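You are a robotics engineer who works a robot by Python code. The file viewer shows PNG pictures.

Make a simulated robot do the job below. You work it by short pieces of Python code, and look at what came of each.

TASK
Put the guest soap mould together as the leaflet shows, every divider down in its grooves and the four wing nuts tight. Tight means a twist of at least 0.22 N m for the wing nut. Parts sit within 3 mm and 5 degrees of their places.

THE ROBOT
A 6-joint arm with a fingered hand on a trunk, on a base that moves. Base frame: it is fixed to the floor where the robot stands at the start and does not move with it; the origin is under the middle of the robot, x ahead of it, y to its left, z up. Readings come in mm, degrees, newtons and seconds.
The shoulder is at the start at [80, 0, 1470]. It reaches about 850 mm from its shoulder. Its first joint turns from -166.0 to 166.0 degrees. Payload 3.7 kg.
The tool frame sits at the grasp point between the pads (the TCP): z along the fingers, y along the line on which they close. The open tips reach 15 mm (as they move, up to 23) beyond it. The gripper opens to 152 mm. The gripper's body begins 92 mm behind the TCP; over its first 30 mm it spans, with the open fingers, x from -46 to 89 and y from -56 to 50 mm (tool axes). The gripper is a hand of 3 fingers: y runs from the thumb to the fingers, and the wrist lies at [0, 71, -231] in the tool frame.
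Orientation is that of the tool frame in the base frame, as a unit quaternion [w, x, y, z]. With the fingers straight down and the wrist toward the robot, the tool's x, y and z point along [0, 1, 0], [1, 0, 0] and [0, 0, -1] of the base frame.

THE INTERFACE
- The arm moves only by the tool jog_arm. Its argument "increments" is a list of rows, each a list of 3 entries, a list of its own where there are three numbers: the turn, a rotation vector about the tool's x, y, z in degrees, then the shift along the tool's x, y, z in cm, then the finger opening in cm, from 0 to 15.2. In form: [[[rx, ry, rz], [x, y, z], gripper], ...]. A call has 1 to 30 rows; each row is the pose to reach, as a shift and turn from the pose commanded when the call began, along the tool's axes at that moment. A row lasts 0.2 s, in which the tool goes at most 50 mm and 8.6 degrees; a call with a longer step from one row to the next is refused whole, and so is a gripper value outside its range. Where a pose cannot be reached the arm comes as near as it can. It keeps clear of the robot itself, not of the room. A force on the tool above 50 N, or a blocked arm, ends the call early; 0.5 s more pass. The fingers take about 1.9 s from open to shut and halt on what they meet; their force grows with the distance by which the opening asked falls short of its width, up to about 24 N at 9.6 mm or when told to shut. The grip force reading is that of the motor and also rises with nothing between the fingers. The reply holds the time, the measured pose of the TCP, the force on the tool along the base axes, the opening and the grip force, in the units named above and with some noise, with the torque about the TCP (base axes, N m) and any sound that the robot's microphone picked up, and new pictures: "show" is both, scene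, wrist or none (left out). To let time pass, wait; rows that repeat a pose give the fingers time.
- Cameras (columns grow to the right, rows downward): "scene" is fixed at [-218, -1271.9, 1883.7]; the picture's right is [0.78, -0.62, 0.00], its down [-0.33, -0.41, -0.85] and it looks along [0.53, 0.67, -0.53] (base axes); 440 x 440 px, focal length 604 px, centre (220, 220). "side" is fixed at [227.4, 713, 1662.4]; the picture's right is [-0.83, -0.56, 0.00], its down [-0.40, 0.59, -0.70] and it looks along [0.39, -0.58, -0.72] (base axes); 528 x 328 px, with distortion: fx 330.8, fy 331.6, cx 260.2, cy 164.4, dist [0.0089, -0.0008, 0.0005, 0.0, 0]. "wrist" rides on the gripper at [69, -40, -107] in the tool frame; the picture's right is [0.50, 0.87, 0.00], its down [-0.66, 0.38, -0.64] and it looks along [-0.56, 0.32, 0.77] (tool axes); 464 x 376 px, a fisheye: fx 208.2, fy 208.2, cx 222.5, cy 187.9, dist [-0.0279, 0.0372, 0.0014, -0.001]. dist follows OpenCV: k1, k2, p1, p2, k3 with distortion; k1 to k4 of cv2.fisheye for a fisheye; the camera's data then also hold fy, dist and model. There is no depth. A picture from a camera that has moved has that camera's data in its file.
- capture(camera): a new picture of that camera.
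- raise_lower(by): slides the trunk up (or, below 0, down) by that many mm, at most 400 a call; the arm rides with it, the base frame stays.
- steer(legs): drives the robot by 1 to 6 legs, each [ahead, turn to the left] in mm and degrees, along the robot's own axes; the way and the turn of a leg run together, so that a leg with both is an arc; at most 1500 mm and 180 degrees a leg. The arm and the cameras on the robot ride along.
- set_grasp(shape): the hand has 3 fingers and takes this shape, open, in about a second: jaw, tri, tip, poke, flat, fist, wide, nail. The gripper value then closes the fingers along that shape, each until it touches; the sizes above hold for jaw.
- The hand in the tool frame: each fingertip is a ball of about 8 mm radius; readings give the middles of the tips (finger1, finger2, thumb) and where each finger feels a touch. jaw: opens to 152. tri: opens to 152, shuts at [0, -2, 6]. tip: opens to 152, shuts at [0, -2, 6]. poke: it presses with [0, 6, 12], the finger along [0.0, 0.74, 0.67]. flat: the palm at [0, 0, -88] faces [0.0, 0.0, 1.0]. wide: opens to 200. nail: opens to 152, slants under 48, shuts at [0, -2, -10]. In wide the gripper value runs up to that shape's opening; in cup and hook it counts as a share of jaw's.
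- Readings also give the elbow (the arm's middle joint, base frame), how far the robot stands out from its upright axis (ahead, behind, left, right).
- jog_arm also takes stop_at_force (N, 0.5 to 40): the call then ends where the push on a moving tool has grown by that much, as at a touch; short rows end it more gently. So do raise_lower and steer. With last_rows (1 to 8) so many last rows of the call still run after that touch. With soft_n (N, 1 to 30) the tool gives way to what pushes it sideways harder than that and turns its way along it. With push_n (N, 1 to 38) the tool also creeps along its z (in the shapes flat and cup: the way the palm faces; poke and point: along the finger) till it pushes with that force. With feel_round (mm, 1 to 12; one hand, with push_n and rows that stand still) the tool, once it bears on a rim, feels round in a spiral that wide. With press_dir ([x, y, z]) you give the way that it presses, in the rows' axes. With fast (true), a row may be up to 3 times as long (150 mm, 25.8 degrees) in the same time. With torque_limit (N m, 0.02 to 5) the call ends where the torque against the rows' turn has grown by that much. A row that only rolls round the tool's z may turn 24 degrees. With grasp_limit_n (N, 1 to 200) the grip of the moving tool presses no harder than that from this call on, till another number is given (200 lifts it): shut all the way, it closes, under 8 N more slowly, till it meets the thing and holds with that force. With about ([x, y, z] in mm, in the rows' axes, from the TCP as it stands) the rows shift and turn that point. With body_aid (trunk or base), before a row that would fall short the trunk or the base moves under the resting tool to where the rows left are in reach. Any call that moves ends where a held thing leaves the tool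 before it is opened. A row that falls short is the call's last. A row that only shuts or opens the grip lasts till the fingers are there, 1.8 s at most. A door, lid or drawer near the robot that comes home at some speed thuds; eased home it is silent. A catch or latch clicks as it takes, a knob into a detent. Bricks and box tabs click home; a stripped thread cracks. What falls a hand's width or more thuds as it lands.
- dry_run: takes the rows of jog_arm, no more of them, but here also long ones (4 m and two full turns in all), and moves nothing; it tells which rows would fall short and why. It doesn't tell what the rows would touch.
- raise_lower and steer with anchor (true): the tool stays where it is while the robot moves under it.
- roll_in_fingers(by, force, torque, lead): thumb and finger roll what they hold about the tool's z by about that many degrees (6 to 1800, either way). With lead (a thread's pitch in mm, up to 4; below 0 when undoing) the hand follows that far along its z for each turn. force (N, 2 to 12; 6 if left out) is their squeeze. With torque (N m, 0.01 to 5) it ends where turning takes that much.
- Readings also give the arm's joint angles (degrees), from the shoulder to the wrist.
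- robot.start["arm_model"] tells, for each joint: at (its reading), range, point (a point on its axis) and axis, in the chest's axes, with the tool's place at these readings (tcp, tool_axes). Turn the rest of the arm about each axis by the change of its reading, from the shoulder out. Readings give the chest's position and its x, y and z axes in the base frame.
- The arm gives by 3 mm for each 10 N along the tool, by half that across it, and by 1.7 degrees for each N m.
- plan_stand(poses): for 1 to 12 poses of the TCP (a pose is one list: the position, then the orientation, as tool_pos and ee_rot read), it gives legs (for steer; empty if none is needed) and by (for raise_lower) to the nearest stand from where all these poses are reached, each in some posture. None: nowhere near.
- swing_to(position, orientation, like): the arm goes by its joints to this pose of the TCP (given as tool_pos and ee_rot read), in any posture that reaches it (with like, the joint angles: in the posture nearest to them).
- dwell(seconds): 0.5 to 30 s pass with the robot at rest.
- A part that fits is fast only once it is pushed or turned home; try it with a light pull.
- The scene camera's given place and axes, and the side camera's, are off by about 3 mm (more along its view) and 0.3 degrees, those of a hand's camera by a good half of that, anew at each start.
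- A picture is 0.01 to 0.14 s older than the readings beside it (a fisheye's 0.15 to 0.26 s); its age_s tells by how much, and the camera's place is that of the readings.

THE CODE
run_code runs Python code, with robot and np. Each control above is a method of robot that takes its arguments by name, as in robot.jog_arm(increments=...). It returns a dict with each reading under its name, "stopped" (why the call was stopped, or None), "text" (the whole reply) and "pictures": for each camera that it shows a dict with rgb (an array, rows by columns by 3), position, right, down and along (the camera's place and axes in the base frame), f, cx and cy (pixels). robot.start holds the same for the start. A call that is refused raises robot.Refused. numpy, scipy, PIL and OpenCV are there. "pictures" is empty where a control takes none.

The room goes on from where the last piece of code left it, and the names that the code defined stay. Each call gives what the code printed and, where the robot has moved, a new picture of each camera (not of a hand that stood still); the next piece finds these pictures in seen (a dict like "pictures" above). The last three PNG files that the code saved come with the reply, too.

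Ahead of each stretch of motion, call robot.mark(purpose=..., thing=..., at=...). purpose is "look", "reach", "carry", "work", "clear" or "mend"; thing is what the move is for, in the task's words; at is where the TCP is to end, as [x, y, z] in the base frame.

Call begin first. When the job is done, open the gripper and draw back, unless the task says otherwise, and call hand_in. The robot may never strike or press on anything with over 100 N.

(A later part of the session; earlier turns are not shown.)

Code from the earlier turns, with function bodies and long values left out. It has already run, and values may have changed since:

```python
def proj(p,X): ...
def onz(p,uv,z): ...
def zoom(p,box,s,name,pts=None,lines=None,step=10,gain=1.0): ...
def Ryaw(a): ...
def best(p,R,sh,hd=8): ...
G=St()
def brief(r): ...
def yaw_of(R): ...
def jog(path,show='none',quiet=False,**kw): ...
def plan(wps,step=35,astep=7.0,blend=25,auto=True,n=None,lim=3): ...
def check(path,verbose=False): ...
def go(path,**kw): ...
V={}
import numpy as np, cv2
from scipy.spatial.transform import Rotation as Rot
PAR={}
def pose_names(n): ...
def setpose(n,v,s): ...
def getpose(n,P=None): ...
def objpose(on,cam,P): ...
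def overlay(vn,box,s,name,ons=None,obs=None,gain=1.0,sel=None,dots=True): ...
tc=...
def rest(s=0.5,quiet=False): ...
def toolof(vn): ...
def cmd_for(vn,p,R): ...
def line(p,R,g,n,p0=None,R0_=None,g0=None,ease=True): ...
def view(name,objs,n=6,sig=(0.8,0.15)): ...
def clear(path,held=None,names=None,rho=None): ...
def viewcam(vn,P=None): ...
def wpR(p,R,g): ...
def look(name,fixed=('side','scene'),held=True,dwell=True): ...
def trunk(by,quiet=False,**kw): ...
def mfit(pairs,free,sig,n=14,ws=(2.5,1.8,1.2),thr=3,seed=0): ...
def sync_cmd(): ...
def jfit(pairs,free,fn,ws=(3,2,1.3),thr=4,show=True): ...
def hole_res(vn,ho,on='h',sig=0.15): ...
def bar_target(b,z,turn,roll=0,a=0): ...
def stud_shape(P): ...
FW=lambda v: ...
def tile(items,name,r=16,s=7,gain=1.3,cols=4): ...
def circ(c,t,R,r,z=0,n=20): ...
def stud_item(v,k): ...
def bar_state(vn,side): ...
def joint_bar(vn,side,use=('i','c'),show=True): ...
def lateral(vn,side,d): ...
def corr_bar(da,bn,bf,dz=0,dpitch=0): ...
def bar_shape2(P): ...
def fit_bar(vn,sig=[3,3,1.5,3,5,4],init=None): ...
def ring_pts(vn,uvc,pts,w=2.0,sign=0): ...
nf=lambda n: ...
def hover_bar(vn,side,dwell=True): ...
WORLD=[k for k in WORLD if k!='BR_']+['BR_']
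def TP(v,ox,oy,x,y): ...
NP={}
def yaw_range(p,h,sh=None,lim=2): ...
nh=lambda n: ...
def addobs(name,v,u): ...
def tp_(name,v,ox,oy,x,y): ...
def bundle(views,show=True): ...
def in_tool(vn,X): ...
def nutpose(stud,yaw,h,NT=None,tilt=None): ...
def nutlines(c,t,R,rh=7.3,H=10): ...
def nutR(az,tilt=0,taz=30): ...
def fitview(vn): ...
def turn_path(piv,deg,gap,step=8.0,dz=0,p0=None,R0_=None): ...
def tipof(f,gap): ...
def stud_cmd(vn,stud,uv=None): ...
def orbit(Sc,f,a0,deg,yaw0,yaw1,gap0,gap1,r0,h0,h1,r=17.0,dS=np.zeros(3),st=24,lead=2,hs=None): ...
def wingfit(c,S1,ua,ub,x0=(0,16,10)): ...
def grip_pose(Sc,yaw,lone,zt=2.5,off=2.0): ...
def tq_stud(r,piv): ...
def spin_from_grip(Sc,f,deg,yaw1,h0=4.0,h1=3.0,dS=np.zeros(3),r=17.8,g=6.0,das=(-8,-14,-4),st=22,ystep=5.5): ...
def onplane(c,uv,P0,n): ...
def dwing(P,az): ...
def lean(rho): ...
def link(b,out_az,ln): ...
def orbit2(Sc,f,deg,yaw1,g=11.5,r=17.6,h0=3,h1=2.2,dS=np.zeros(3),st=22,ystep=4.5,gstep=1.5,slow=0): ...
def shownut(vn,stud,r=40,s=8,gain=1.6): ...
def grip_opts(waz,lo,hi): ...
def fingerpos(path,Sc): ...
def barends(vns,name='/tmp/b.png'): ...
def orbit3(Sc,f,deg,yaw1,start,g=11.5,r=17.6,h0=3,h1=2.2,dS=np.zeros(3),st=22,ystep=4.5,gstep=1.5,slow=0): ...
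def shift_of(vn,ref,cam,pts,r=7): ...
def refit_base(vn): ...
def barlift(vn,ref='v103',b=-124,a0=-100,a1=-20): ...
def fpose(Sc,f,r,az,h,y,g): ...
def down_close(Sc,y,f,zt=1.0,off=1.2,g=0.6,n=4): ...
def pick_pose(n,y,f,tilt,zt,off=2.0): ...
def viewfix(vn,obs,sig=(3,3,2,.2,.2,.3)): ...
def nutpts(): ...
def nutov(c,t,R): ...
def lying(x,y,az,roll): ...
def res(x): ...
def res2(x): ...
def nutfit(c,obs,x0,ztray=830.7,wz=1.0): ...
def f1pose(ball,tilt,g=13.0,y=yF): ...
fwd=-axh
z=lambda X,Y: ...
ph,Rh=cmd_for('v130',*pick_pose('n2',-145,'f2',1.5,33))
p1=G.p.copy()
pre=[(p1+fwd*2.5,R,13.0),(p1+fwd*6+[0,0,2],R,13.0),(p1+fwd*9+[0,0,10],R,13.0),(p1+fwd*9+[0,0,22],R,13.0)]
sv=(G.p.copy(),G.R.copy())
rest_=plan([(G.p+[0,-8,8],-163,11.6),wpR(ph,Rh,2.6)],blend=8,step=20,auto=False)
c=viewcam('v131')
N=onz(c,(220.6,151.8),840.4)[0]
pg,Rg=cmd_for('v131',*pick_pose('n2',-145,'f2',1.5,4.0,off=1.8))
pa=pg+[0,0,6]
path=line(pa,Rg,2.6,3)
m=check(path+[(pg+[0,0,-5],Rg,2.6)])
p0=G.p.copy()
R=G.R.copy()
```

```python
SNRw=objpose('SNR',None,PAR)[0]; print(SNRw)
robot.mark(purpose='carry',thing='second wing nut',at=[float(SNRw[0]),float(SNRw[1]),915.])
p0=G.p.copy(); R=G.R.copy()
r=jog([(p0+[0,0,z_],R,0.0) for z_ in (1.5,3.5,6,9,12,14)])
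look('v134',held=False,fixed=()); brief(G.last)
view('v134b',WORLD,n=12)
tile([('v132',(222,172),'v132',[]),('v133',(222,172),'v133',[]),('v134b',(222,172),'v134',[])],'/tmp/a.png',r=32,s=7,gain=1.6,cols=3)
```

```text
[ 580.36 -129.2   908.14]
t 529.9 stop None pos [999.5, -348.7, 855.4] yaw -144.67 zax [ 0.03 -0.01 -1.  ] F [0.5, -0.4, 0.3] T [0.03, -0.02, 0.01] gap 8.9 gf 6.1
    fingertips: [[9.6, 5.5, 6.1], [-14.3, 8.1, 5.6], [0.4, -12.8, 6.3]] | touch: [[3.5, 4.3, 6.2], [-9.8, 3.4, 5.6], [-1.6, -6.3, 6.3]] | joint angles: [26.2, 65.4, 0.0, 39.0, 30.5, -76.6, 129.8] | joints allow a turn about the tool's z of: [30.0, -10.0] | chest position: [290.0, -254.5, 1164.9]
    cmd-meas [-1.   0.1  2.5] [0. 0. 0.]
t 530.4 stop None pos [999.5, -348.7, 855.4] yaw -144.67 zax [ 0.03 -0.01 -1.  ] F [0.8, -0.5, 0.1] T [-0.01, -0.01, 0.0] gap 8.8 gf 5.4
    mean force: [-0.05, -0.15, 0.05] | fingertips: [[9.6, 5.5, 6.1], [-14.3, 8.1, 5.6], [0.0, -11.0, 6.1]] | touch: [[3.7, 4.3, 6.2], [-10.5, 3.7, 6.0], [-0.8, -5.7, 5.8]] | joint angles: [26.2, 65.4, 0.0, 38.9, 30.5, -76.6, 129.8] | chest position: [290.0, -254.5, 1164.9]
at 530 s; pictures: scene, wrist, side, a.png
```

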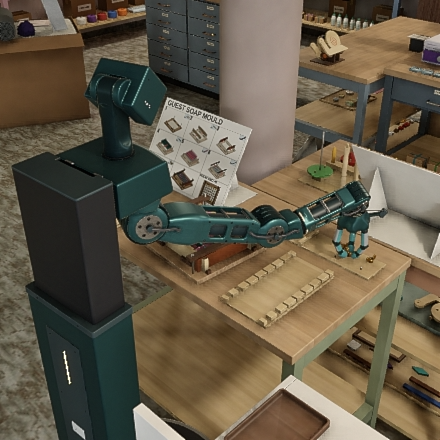

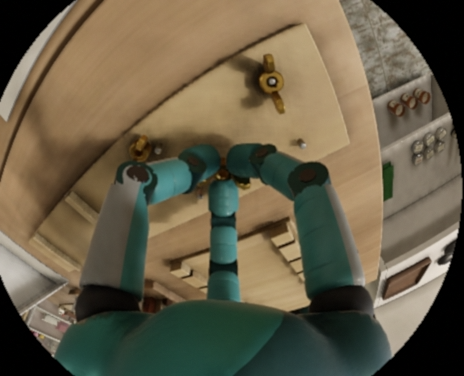

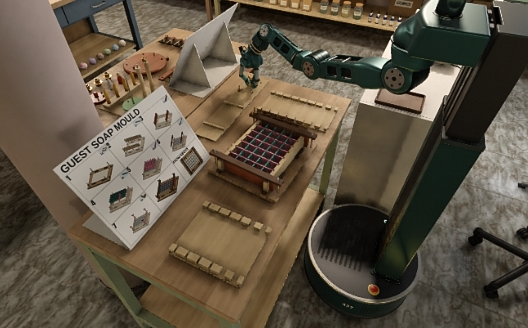

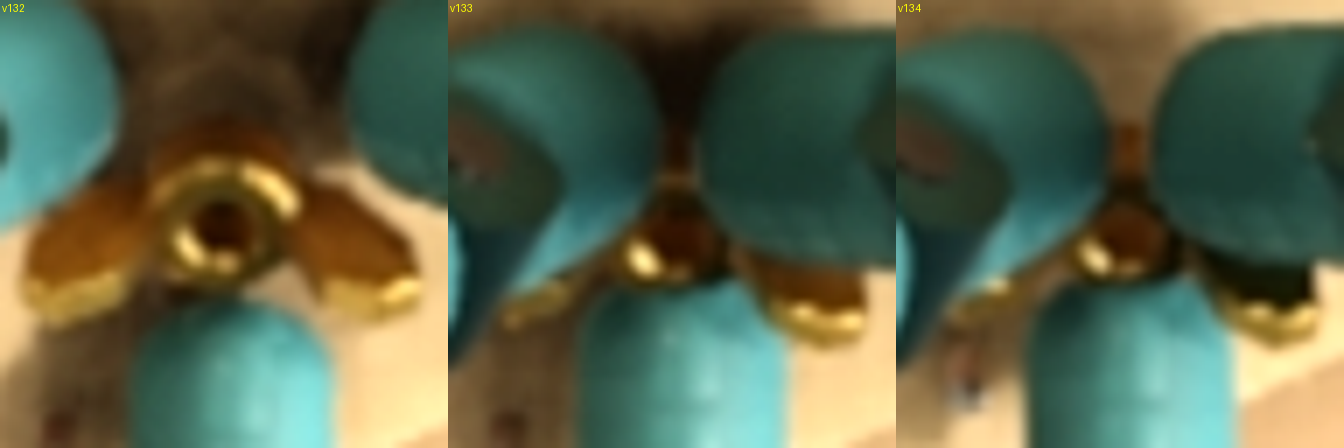

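```python
TIL2=G.R.T@Ryaw(yaw_of(G.R)); TIL2=TIL2.T   # tool = Ryaw(y)@TIL2 keeps the nut upright
print(Rot.from_matrix(TIL2).as_rotvec(degrees=True), onz(tc,(222.9,173.8),6.5))
for H in (1440,1460,1478):
    sh=np.r_[G.sh[:2],H]
    for z_ in (910,938):
        print(H,z_,[(y,round(best(np.array([580,-129,z_]),Ryaw(y)@TIL2,sh,G.hd)[0])) for y in range(-50,-160,-10)])
```

```text
[1.09 1.11 0.  ] [[-2.39  2.01  6.5 ]]
1440 910 [(-50, -6), (-60, 0), (-70, 6), (-80, 13), (-90, 20), (-100, 25), (-110, 23), (-120, 22), (-130, 21), (-140, 11), (-150, -5)]
1440 938 [(-50, -10), (-60, -4), (-70, 2), (-80, 8), (-90, 15), (-100, 19), (-110, 18), (-120, 17), (-130, 16), (-140, 9), (-150, -5)]
1460 910 [(-50, -3), (-60, 3), (-70, 10), (-80, 16), (-90, 23), (-100, 29), (-110, 28), (-120, 26), (-130, 26), (-140, 12), (-150, -5)]
1460 938 [(-50, -7), (-60, -1), (-70, 5), (-80, 12), (-90, 18), (-100, 23), (-110, 22), (-120, 21), (-130, 20), (-140, 10), (-150, -5)]
1478 910 [(-50, 0), (-60, 6), (-70, 12), (-80, 19), (-90, 26), (-100, 33), (-110, 31), (-120, 30), (-130, 28), (-140, 13), (-150, -5)]
1478 938 [(-50, -4), (-60, 2), (-70, 8), (-80, 15), (-90, 22), (-100, 27), (-110, 25), (-120, 24), (-130, 23), (-140, 11), (-150, -5)]
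at 530 s; pictures: none, as the robot has not moved
```

```python
trunk(1475-G.last['chest position'][2]); rest(quiet=True); print(sync_cmd())
NT=np.array([-2.6,1.7,16.])
p,R=nutpose('SNR',-66,13,tilt=TIL2); print(p)
path=plan([wpR(p+[40,-30,50],Ryaw(-84)@TIL2,0.0),wpR(p,R,0.0)],blend=45,astep=7.5,step=36)
m=check(path,True); clear(path); print(G.maxtilt)
```

```text
t 535.6 stop None pos [999.1, -349.9, 1164.9] yaw -144.67 zax [ 0.03 -0.01 -1.  ] F [-0.4, -0.4, -0.8] T [-0.01, 0.02, 0.0] gap 8.3 gf 6.5
    fingertips: [[9.2, 5.9, 5.7], [-15.0, 8.1, 6.8], [0.0, -11.0, 6.1]] | touch: [[2.0, 4.3, 6.0], [-9.4, 4.1, 5.7], [-1.0, -6.5, 6.5]] | joint angles: [26.3, 65.7, 0.0, 38.7, 30.5, -76.6, 129.7] | chest position: [288.8, -254.0, 1472.9]
(array([ 0.85,  0.35, -1.79]), array([ 0.02, -0.19, -0.03]))
[ 581.88 -126.99  937.22]
[ 985. -341. 1159.] -142 tilt 2 0.0 [ 26.  61.  48.  31. -81. 130.]
[ 957. -327. 1146.] -138 tilt 2 0.0 [ 26.  54.  61.  33. -88. 130.]
[ 928. -312. 1132.] -133 tilt 2 0.0 [ 26.  47.  71.  35. -94. 129.]
[ 900. -298. 1119.] -129 tilt 2 0.0 [ 25.  42.  79.  36. -98. 128.]
[ 871. -283. 1105.] -124 tilt 1 0.0 [  24.   37.   86.   38. -102.  126.]
[ 843. -269. 1092.] -120 tilt 1 0.0 [  24.   32.   93.   40. -105.  125.]
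[ 814. -254. 1078.] -115 tilt 1 0.0 [  23.   27.   98.   42. -107.  123.]
[ 786. -240. 1065.] -110 tilt 2 0.0 [  22.   22.  103.   43. -109.  121.]
[ 757. -226. 1051.] -106 tilt 3 0.0 [  21.   17.  109.   44. -111.  118.]
[ 729. -211. 1038.] -101 tilt 3 0.0 [  19.   12.  113.   45. -111.  114.]
[ 700. -197. 1024.] -97 tilt 4 0.0 [  18.    7.  117.   46. -111.  111.]
[ 672. -182. 1011.] -92 tilt 4 0.0 [  16.    2.  120.   46. -111.  108.]
[ 644. -168.  997.] -87 tilt 4 0.0 [  13.   -2.  121.   45. -111.  104.]
[ 618. -153.  979.] -81 tilt 3 0.0 [  10.   -6.  121.   45. -111.  100.]
[ 600. -140.  959.] -74 tilt 2 0.0 [   6.   -7.  118.   44. -111.   95.]
[ 587. -131.  944.] -69 tilt 2 0.0 [   3.   -8.  115.   43. -111.   91.]
[ 582. -127.  937.] -66 tilt 2 0.0 [   2.   -9.  114.   43. -110.   89.]
rows 17 min margin 3.6
321:table/h 308:table/h 290:stud/h 264:stud/h 239:stud/h 216:stud/h 195:stud/h 179:stud/h 164:BR_/h 145:BR_/h 126:BR_/h 107:BR_/h 89:BR_/h 63:stud/h 36:stud/h 19:stud/h 11:stud/h
3.0
at 536 s; pictures: scene, wrist, side
```

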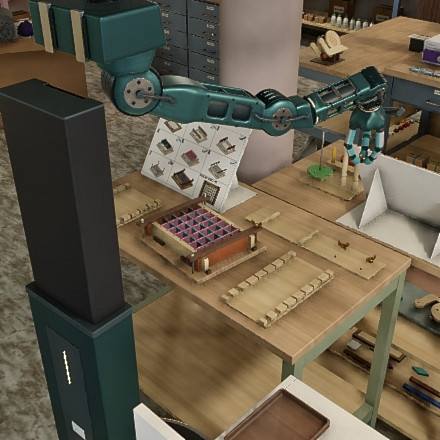

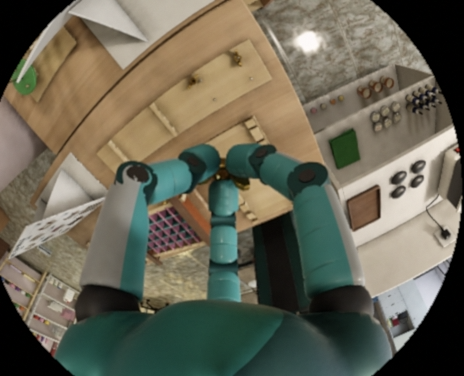

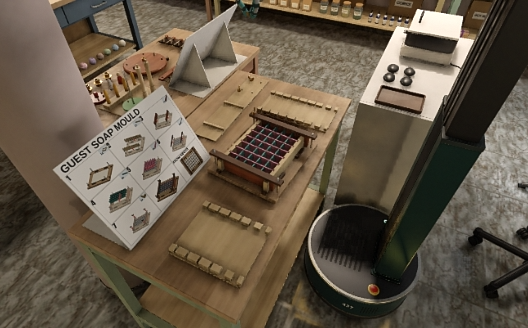

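```python
go(path); look('v135',held=False); brief(G.last); shownut('v135','SNR',r=36,s=9)
```

```text
t 540.0 stop None pos [582.2, -127.7, 938.0] yaw -66.10 zax [ 0.01  0.02 -1.  ] F [-0.2, 0.4, 0.1] T [-0.02, 0.01, -0.01] gap 7.3 gf 5.3
    fingertips: [[9.2, 5.9, 5.7], [-15.0, 8.1, 6.8], [-0.1, -10.2, 6.9]] | touch: [[3.8, 4.2, 6.4], [-10.1, 4.2, 7.4], [-2.3, -5.9, 5.7]] | joint angles: [1.9, -8.7, 0.0, 114.4, 42.9, -110.5, 89.1] | joints allow a turn about the tool's z of: [70.0, 0.0] | chest position: [289.2, -253.3, 1473.0]
    cmd-meas [-0.32  0.71 -0.78] [ 0.27 -0.    0.1 ]
t 540.5 stop None pos [582.5, -127.7, 938.1] yaw -66.10 zax [ 0.01  0.02 -1.  ] F [-0.5, -0.8, 0.9] T [0.01, -0.03, 0.01] gap 7.4 gf 5.8
    mean force: [0.0, 0.23, -0.05] | fingertips: [[9.2, 5.9, 5.7], [-13.7, 8.5, 6.4], [-0.1, -10.2, 6.9]] | touch: [[2.5, 4.2, 5.4], [-9.6, 4.0, 7.5], [-1.9, -5.2, 5.8]] | joint angles: [2.0, -8.6, 0.0, 114.4, 43.0, -110.5, 89.1] | chest position: [289.4, -253.3, 1473.0]
scores [2450, 2450, 2449, 2449, 2448, 1433]
n 574 median |r| 0.18 
stud in tool [-3.33  1.26 28.12] [221.49 156.89]
at 541 s; pictures: scene, wrist, side, a.png
```

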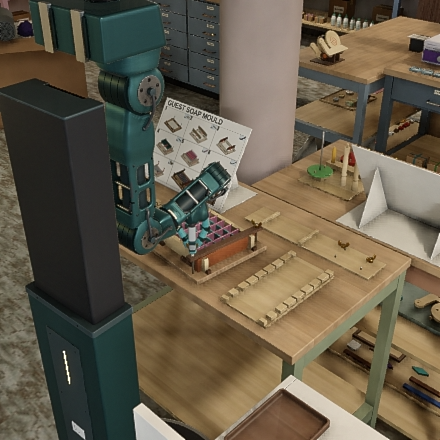

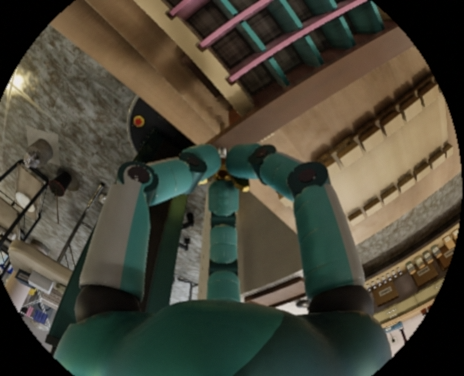

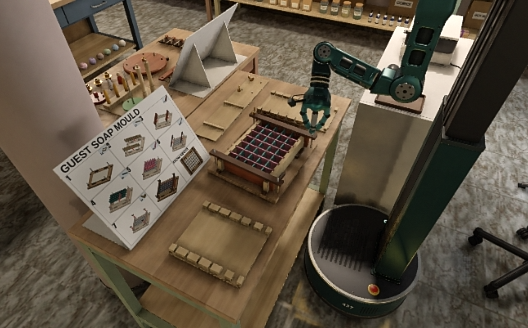

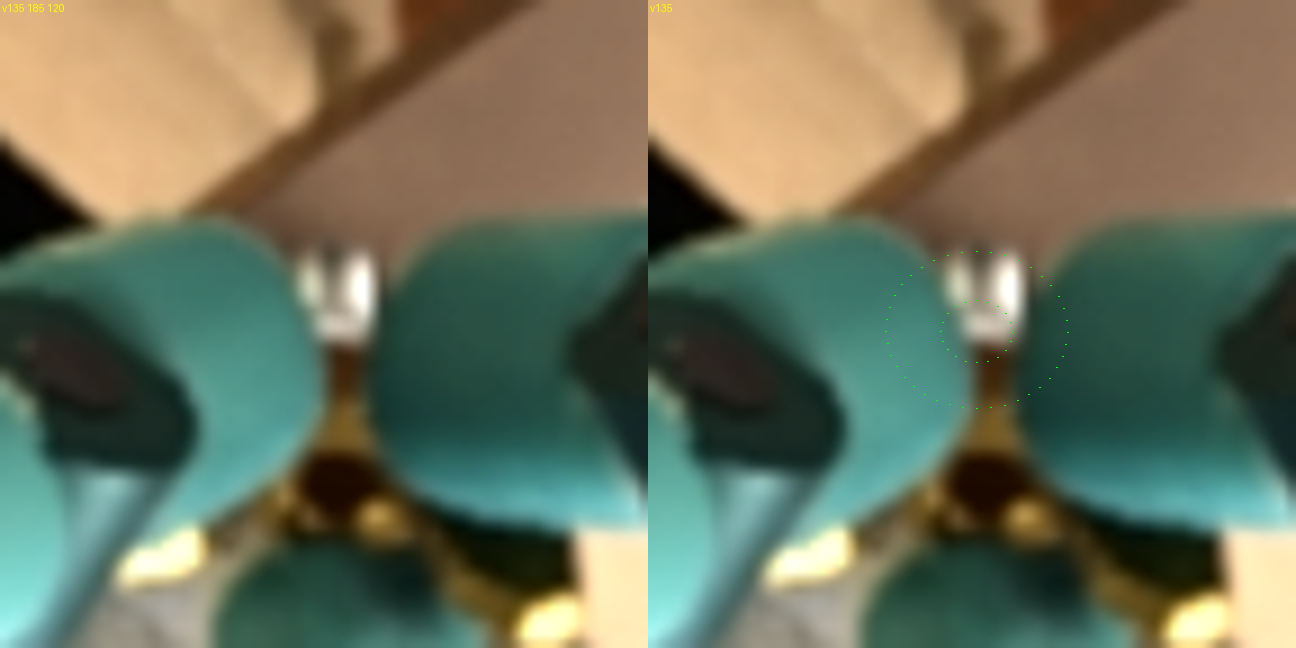

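```python
vn='v135'; Sc=stud_cmd(vn,'SNR',(222.5,156.9)); print(Sc)
R=G.R.copy(); p1=Sc+[0,0,3]-R@NT; p2=Sc+[0,0,-13]-R@NT; print(G.p,p1)
path=line(p1,R,0.0,3,ease=False)+line(p2,R,0.0,10,p0=p1,R0_=R,ease=False); check(path)
r=jog(path,stop_at_force=4)
look('v136',held=False); brief(G.last); shownut('v136','SNR',r=36,s=9); print(barlift('v136',a0=-40,a1=60),barlift('v115',a0=-40,a1=60))
```

```text
[ 580.25 -129.24  909.02]
[ 581.88 -126.99  937.22] [ 581.78 -127.03  928.1 ]
rows 13 min margin 5.2
t 543.6 stop stopped in row 13: the force on the tool changed by as much as was asked; the commanded pose now lies on the row's line, as far along as the tool got pos [580.3, -126.1, 916.9] yaw -66.10 zax [ 0.01  0.02 -1.  ] F [0.0, -1.1, 0.5] T [-0.05, 0.02, 0.01] gap 7.5 gf 6.2
    fingertips: [[9.2, 5.9, 5.7], [-15.4, 8.1, 5.9], [-0.6, -10.4, 6.2]] | touch: [[3.3, 5.4, 6.1], [-10.0, 4.7, 5.8], [-2.1, -5.2, 6.2]] | joint angles: [1.8, -9.1, 0.0, 110.4, 41.9, -107.1, 86.1] | joints allow a turn about the tool's z of: [70.0, -10.0] | chest position: [289.6, -253.4, 1472.9] | stopped in row 13: the force on the tool changed by as much as was asked; the commanded pose now lies on the row's line, as far along as the tool got
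    cmd-meas [0. 0. 0.] [0. 0. 0.]
t 544.1 stop None pos [580.0, -125.9, 916.9] yaw -66.10 zax [ 0.01  0.02 -1.  ] F [0.3, -0.8, 0.9] T [0.0, 0.01, -0.02] gap 7.9 gf 5.2
    mean force: [0.4, -0.53, 0.12] | fingertips: [[8.6, 4.4, 4.5], [-14.7, 9.5, 6.6], [-0.6, -10.4, 6.2]] | touch: [[3.4, 5.3, 6.0], [-9.4, 4.9, 6.4], [-1.5, -5.5, 6.3]] | joint angles: [1.7, -9.3, 0.0, 110.5, 41.9, -107.0, 86.1] | chest position: [289.5, -252.7, 1473.7]
scores [2355, 1721, 1651, 1540, 1268, 1265]
n 560 median |r| 0.24 
stud in tool [-2.26  1.66  8.26] [222.61 171.39]
[(4.5, 3), (7.75, 8)] [(3.0, 3), (8.0, 6)]
at 544 s; pictures: scene, wrist, side, a.png
```

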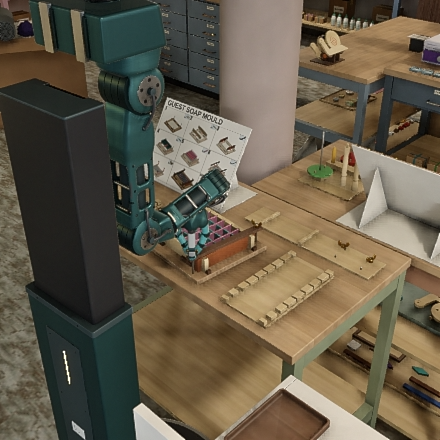

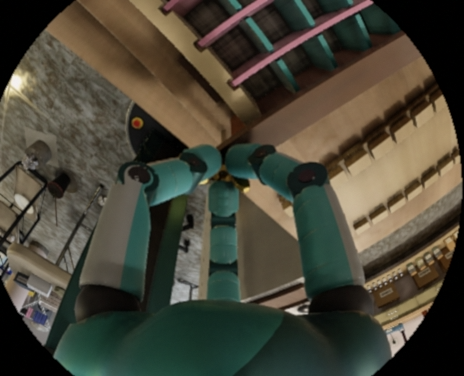

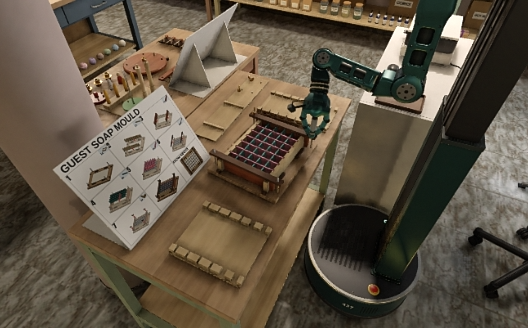

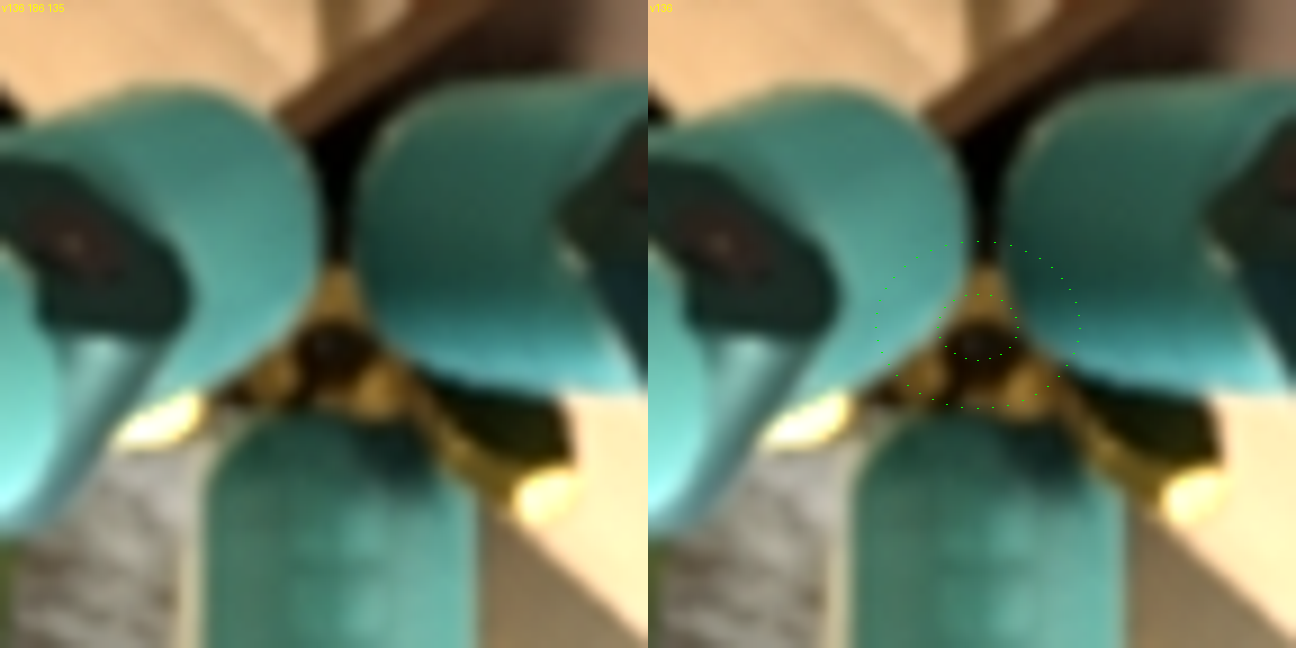

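```python
def barlines(c,b0,lift_near=0,lift_far=0,db=0,da=0):
    t,R=getpose('base'); L=[]; A=np.linspace(-139,139,140)
    lift=lift_near*(109.6-A)/233.6 if lift_near else lift_far*(109.6+A)/233.6
    for y in(-10.9,10.9):
        for z in(55,46.2): L.append(proj(c,np.c_[A+da,np.full(140,b0+y+db),z+lift]@R.T+t))
    return L
c=viewcam('v135')
tile([('v135',(245,110),'flat',barlines(c,-123.7,0)),('v135',(245,110),'4.5 up',barlines(c,-123.7,4.5)),('v136',(245,125),'flat',barlines(viewcam('v136'),-123.7,0)),('v136',(245,125),'4.5 up',barlines(viewcam('v136'),-123.7,4.5))],'/tmp/a.png',r=50,s=6,gain=1.6,cols=2)
barends(['v103','v134' if 'v134c' in V else 'v131','v136'])
```

```text
at 544 s; pictures: a.png, b.png
```

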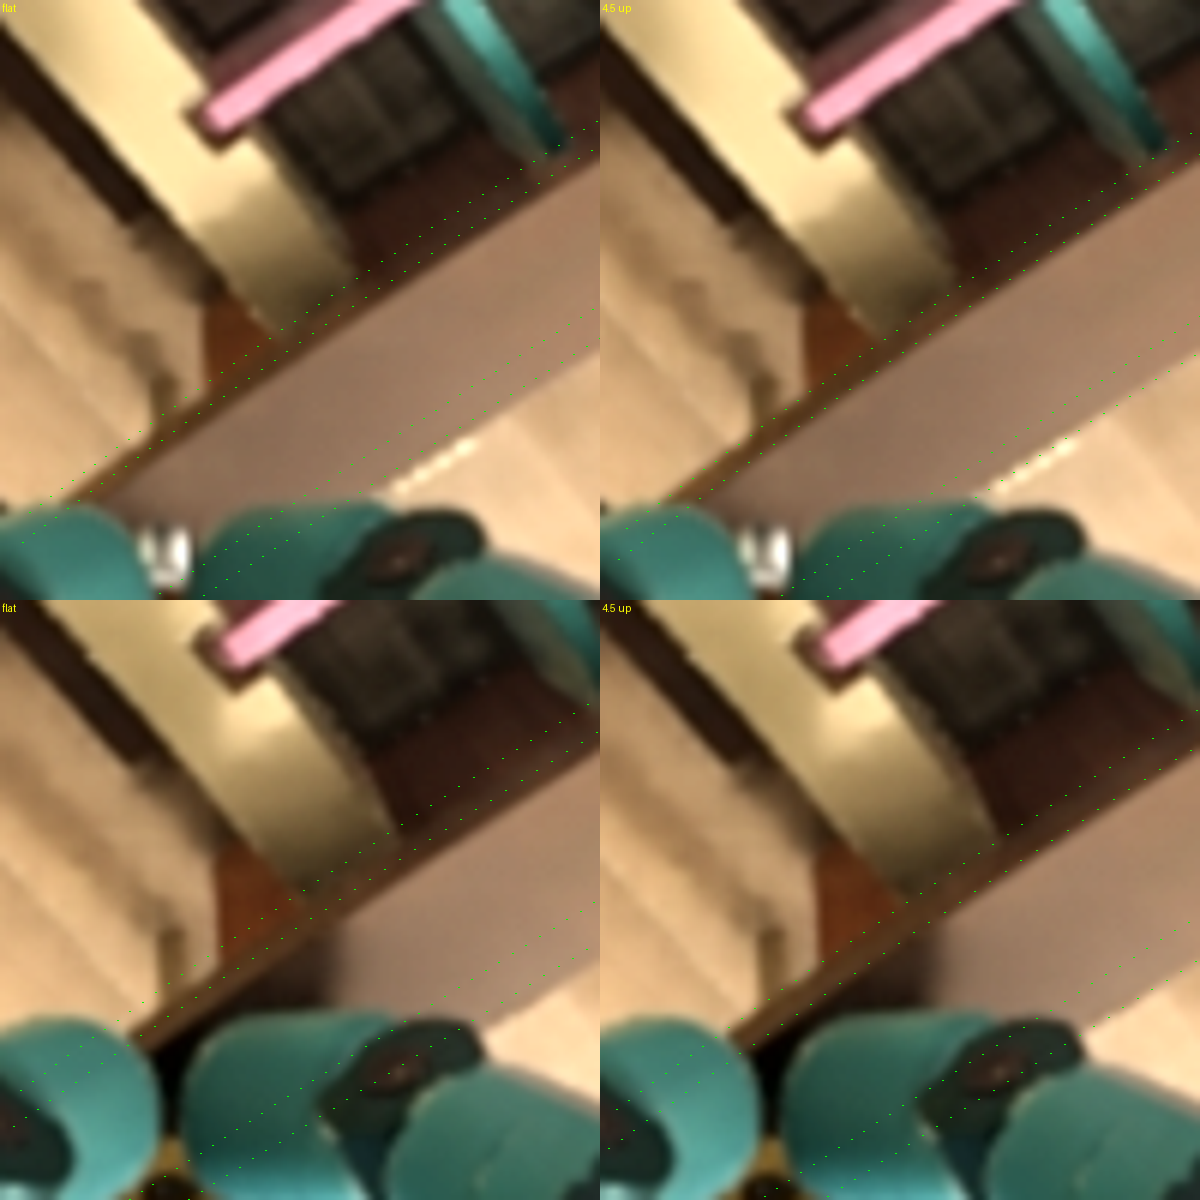

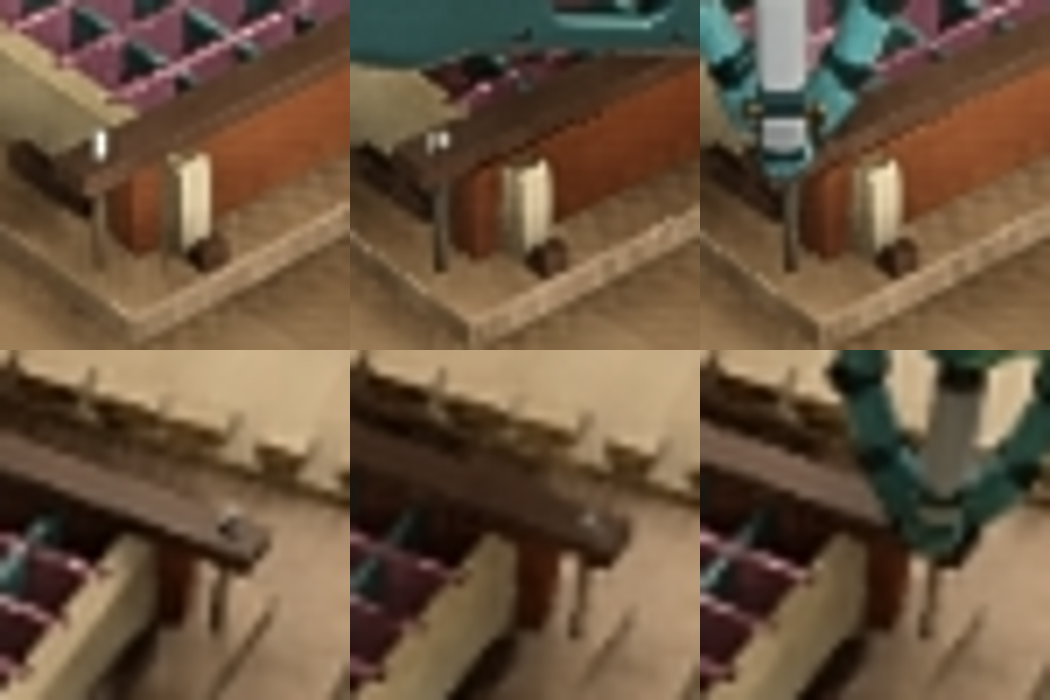

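```python
piv=np.array([-2.4,1.8,10])
p0=G.p+[0,0.5,-0.8]
path=[(p0,G.R.copy(),0.0)]*2+turn_path(piv,-77,0.0,step=7,p0=p0)
m=check(path); assert m>2
robot.mark(purpose='work',thing='second wing nut',at=[float(x) for x in path[-1][0]])
r=jog(path,push_n=5,torque_limit=0.2)
look('v137',held=False); brief(G.last); shownut('v137','SNR',r=36,s=9); barends(['v103','v136','v137'])
```

```text
rows 14 min margin 7.9
t 547.2 stop None pos [583.0, -130.8, 916.8] yaw -135.80 zax [ 0.03 -0.   -1.  ] F [0.8, -4.0, 3.2] T [-0.08, 0.04, 0.03] gap 8.0 gf 6.4
    fingertips: [[10.0, 5.8, 5.4], [-14.9, 8.0, 6.6], [0.6, -10.4, 6.2]] | touch: [[4.0, 4.9, 5.1], [-9.1, 6.0, 8.3], [-2.1, -6.4, 6.1]] | joint angles: [-9.0, -21.9, 0.0, 120.2, 16.7, -60.5, 152.6] | out of reach, approached as far as the arm can: row 13 (row 13: the arm would meet the robot's body; short by 0.0 mm and 3.0 degrees) | joints allow a turn about the tool's z of: [0.0, -80.0] | chest position: [288.9, -255.6, 1473.3]
    cmd-meas [0. 0. 0.] [0. 0. 0.]
t 547.7 stop None pos [583.0, -130.8, 916.8] yaw -135.80 zax [ 0.03 -0.   -1.  ] F [1.0, -3.6, 3.9] T [-0.05, 0.04, -0.01] gap 8.0 gf 6.3
    mean force: [0.49, -4.58, 3.45] | fingertips: [[10.0, 5.8, 5.4], [-14.9, 8.0, 6.6], [0.6, -10.4, 6.2]] | touch: [[4.5, 5.5, 6.2], [-10.0, 5.4, 7.8], [-2.2, -6.1, 5.9]] | joint angles: [-9.0, -22.0, 0.0, 120.3, 16.7, -60.5, 152.6] | chest position: [289.0, -255.4, 1473.4]
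scores [4641, 4634, 4633, 4631, 4630, 2777]
n 1258 median |r| 0.25 
stud in tool [-2.68  2.79  9.1 ] [223.76 171.79]
at 548 s; pictures: scene, wrist, side, a.png, b.png
```

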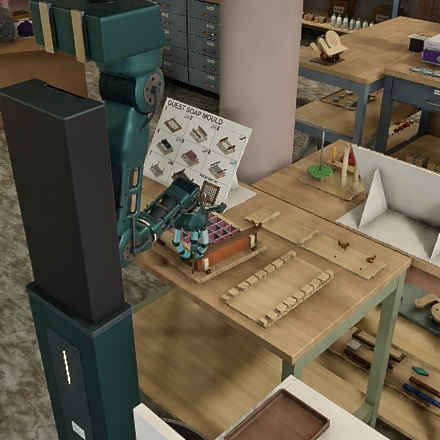

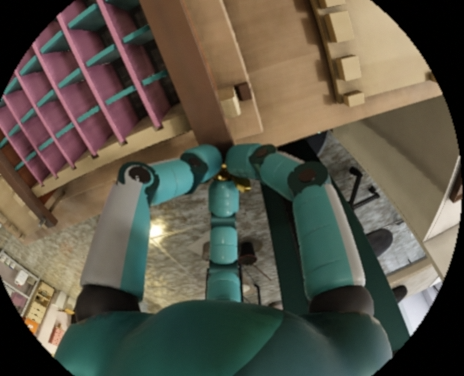

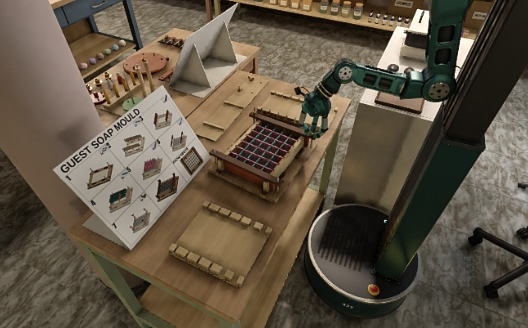

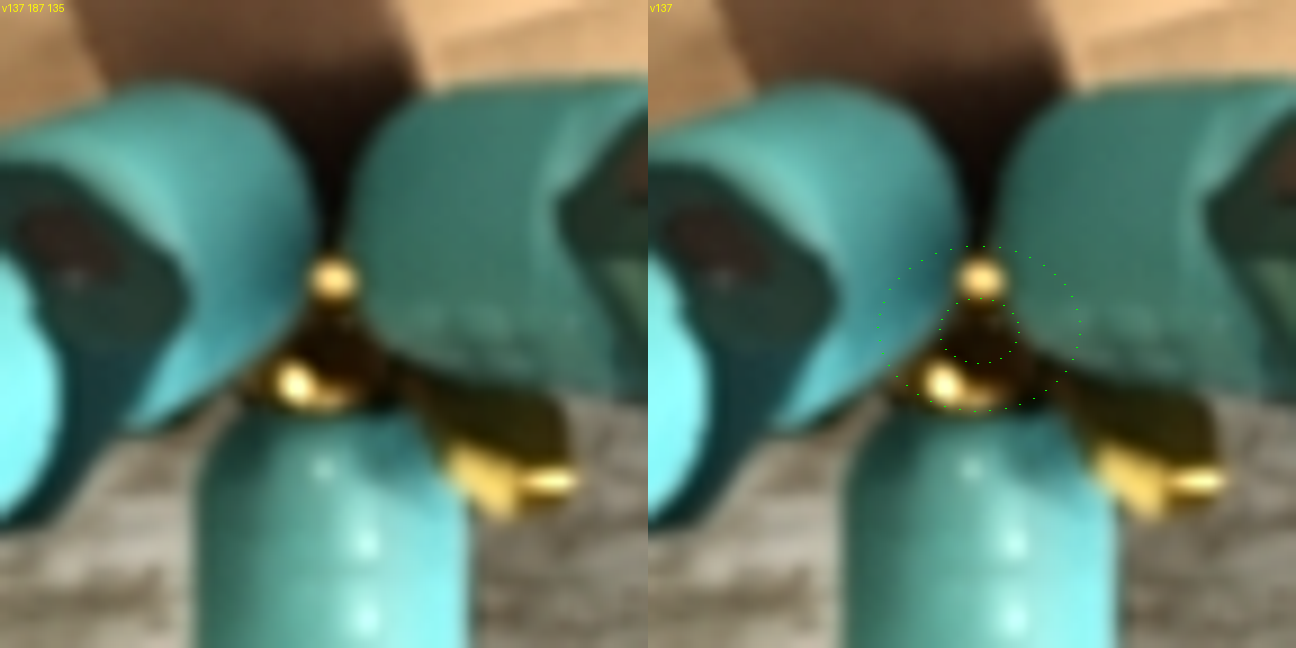

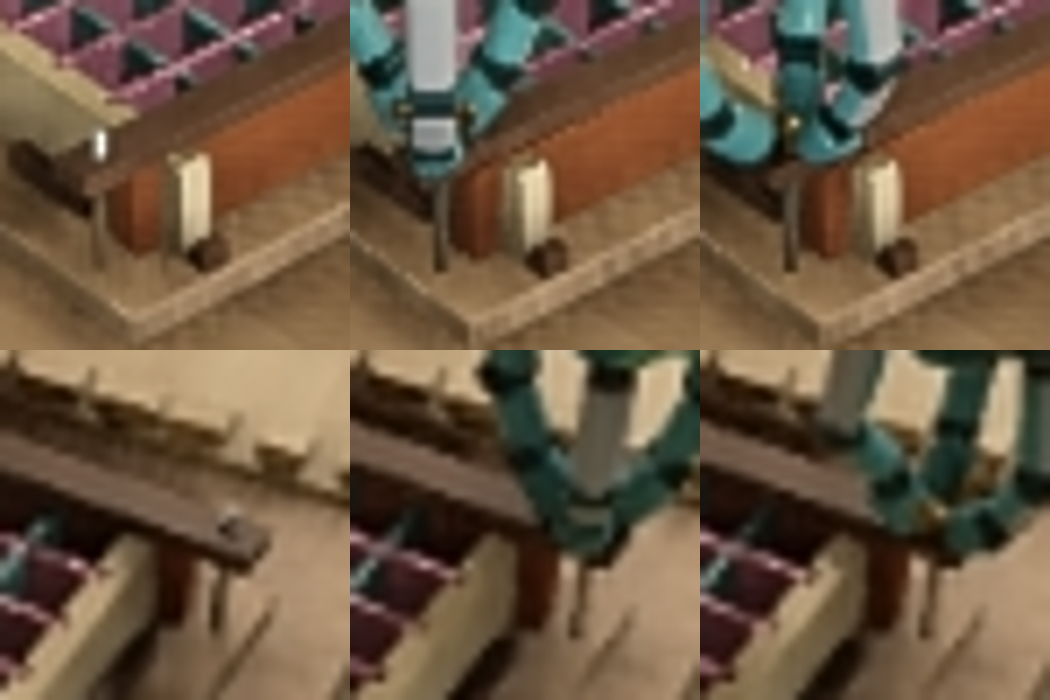

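```python
print({k:round(PAR[k],2) for k in pose_names('BR_')})
for vn in ('v114','v115','v135','v136','v137'): V[vn]['objs']=list(WORLD)
setpose('BR_',[0,-123.7,57.1,0,0,90],[2,2,2,2,2,.6])
t,R=objpose('BR_',None,PAR)
best_=None
nm=pose_names('BR_')
for k,sg in ((3,1),(3,-1),(4,1),(4,-1)):
    P=dict(PAR); P[nm[k]]=1.1*sg; t,R=objpose('BR_',None,P); e=[t+R@[0,s*124,0] for s in(-1,1)]; print(nm[k],sg,[x.round(1) for x in e])
```

```text
{'BR_.x': 0.0, 'BR_.y': -123.4, 'BR_.z': 55.0, 'BR_.rx': 0.0, 'BR_.ry': 0.0, 'BR_.rz': 90.0}
BR_.rx 1 [array([ 827.9, -117.9,  895.4]), array([ 580.2, -129.3,  900.1])]
BR_.rx -1 [array([ 827.9, -117.9,  900.1]), array([ 580.2, -129.3,  895.4])]
BR_.ry 1 [array([ 827.9, -117.9,  897.7]), array([ 580.2, -129.3,  897.7])]
BR_.ry -1 [array([ 827.9, -117.9,  897.7]), array([ 580.2, -129.3,  897.7])]
at 548 s; pictures: none, as the robot has not moved
```

```python
setpose('BR_',[0,-123.7,57.2,1.2,0,90],[2,2,2,1,1,.6])
prs=[(v,'BR_',lambda n:n.startswith('top') or n=='vend') for v in ('v114','v115','v135','v136','v137')]
mfit(prs,[nm[0],nm[1],nm[2],nm[3],nm[5]],[.8,.8,.8,.3,.2],n=10,thr=4)
t,R=getpose('BR_'); print([(t+R@[0,s*124,0]).round(1) for s in(-1,1)])
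overlay('v137',(120,0,320,170),5,'/tmp/a.png',ons=['BR_','eR','wN'],gain=1.3)
overlay('v114',(130,110,270,300),5,'/tmp/b.png',ons=['BR_','SNR'],gain=1.4)
zoom(V['v114'],(145,270,180,300),24,'/tmp/c.png',gain=1.8,step=5)
```

```text
scores [2003, 2003, 2003, 2003, 2003, 2003, 2003, 2003, 2003, 2003]
n 742 median |r| 0.30 BR_.x=0.01(0.10)  BR_.y=-124.45(0.05)  BR_.z=56.85(0.12)  BR_.rx=1.37(0.07)  BR_.rz=89.61(0.04)
[array([ 124. , -125.3,   53.9]), array([-124. , -123.6,   59.8])]
at 548 s; pictures: a.png, b.png, c.png
```

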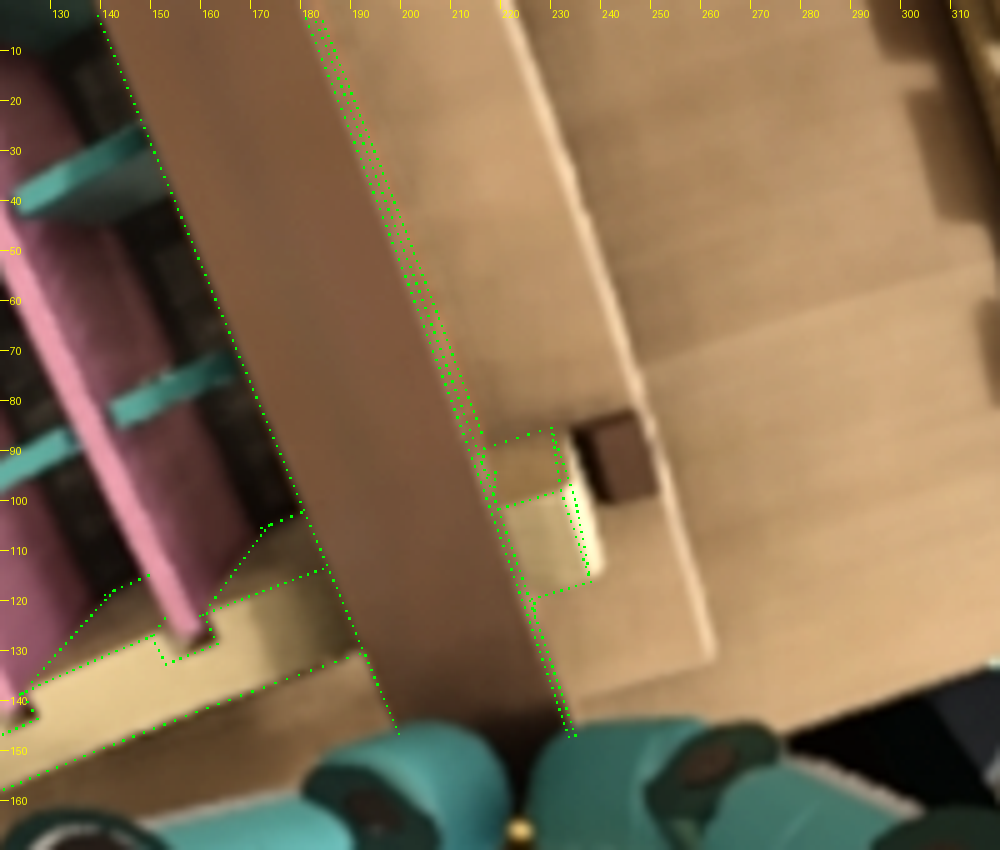

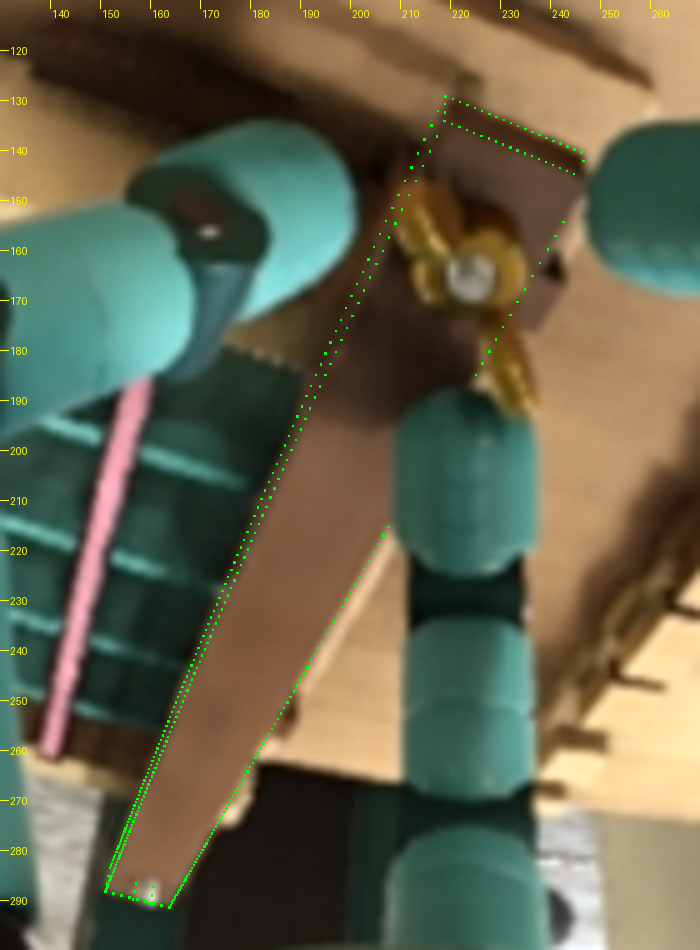

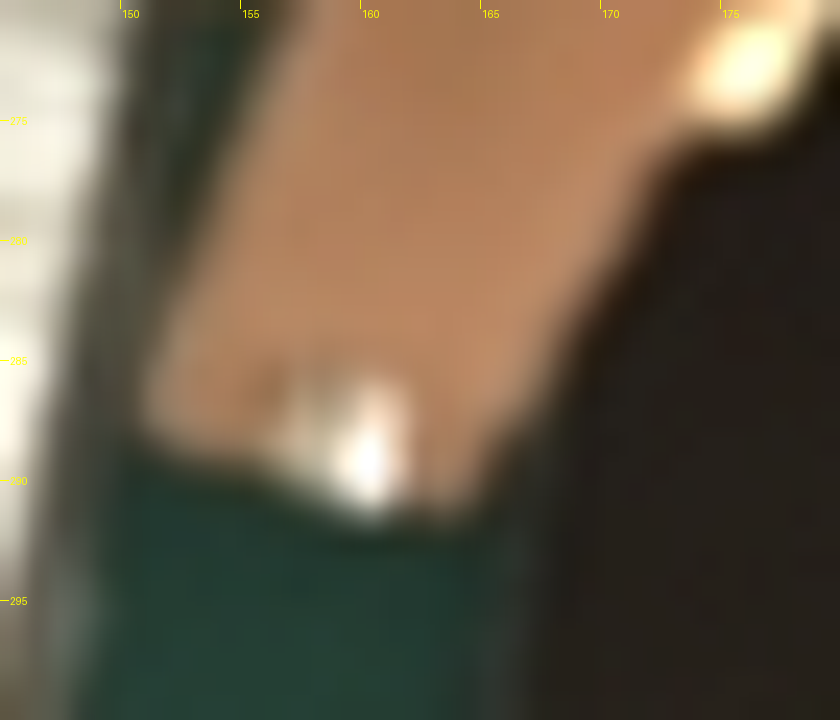

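```python
Sc=stud_cmd('v137','SNR')+[0,0.8,0]; print(Sc)
tb,Rb=getpose('base'); ea,eb=Rb[:,0],Rb[:,1]
def f_at(f,ball,y,g):
    R=Ryaw(y); return (ball-R@tipof(f,g),R,g)
hz=59.8-67.5+4.5
b1=Sc+ea*15-eb*22.5+[0,0,hz]
end=f_at('f1',b1,-122,5.0)
path=[(G.p+[0,0,1],G.R.copy(),2.6),(G.p*0.7+end[0]*0.3+[0,0,2],Ryaw(-131),3.8),(G.p*0.3+end[0]*0.7+[0,0,1],Ryaw(-126),4.7),end]
fingerpos(path,Sc); m=check(path); clear(path); assert m>2
robot.mark(purpose='mend',thing='right clamp bar',at=[float(x) for x in end[0]+eb*7])
jog(path+[end]*2)
look('v138',held=False); brief(G.last); shownut('v138','SNR',r=44,s=7)
pt,Rt_=toolof('v138'); print([(Rb.T@(pt+Rt_@np.array(t_)-tb)).round(1) for t_ in G.last['fingertips']])
```

```text
[ 579.39 -130.03  907.6 ]
2.6 ['f1 r23 az-67 h4', 'f2 r17 az163 h4', 'th r23 az36 h5']
3.8 ['f1 r26 az-64 h3', 'f2 r25 az164 h3', 'th r30 az47 h3']
4.7 ['f1 r28 az-59 h-0', 'f2 r31 az165 h-0', 'th r36 az57 h-0']
5.0 ['f1 r27 az-54 h-3', 'f2 r34 az165 h-3', 'th r40 az63 h-3']
rows 4 min margin 19.3
-4:stud/h 2:BR_/h 5:BR_/h 4:BR_/h
t 549.4 stop None pos [578.6, -121.5, 909.5] yaw -122.27 zax [-0.    0.01 -1.  ] F [0.4, 0.0, 0.8] T [0.0, 0.0, 0.0] gap 50.9 gf 0.1
    mean force: [0.17, 0.09, 0.32] | fingertips: [[29.5, 16.9, 6.0], [-28.5, 17.5, 5.6], [-0.3, -33.0, 6.1]] | joint angles: [-6.4, -19.5, 0.0, 117.1, 26.9, -67.2, 136.4] | joints allow a turn about the tool's z of: [20.0, -70.0] | chest position: [288.2, -253.4, 1472.9]
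    cmd-meas [ 1.31 -1.18  0.9 ] [-0.28 -0.16  0.27]
t 549.9 stop None pos [579.0, -121.5, 909.6] yaw -122.27 zax [-0.    0.01 -1.  ] F [-0.3, 0.5, -0.1] T [-0.01, -0.01, 0.03] gap 50.4 gf 0.1
    mean force: [0.09, 0.32, 0.1] | fingertips: [[28.5, 17.8, 6.3], [-29.2, 16.1, 6.8], [-0.3, -33.0, 6.1]] | joint angles: [-6.4, -19.5, 0.0, 117.2, 26.9, -67.2, 136.4] | chest position: [288.4, -253.4, 1473.0]
scores [3921, 3921, 3919, 3919, 3919, 1505]
n 1062 median |r| 0.17 
stud in tool [5.42 7.87 0.79] [237.13 173.69]
[array([-110.5, -144.9,   61.9]), array([-157. , -110.6,   61.6]), array([-105.2,  -86.7,   62.3])]
at 550 s; pictures: scene, wrist, side, a.png
```

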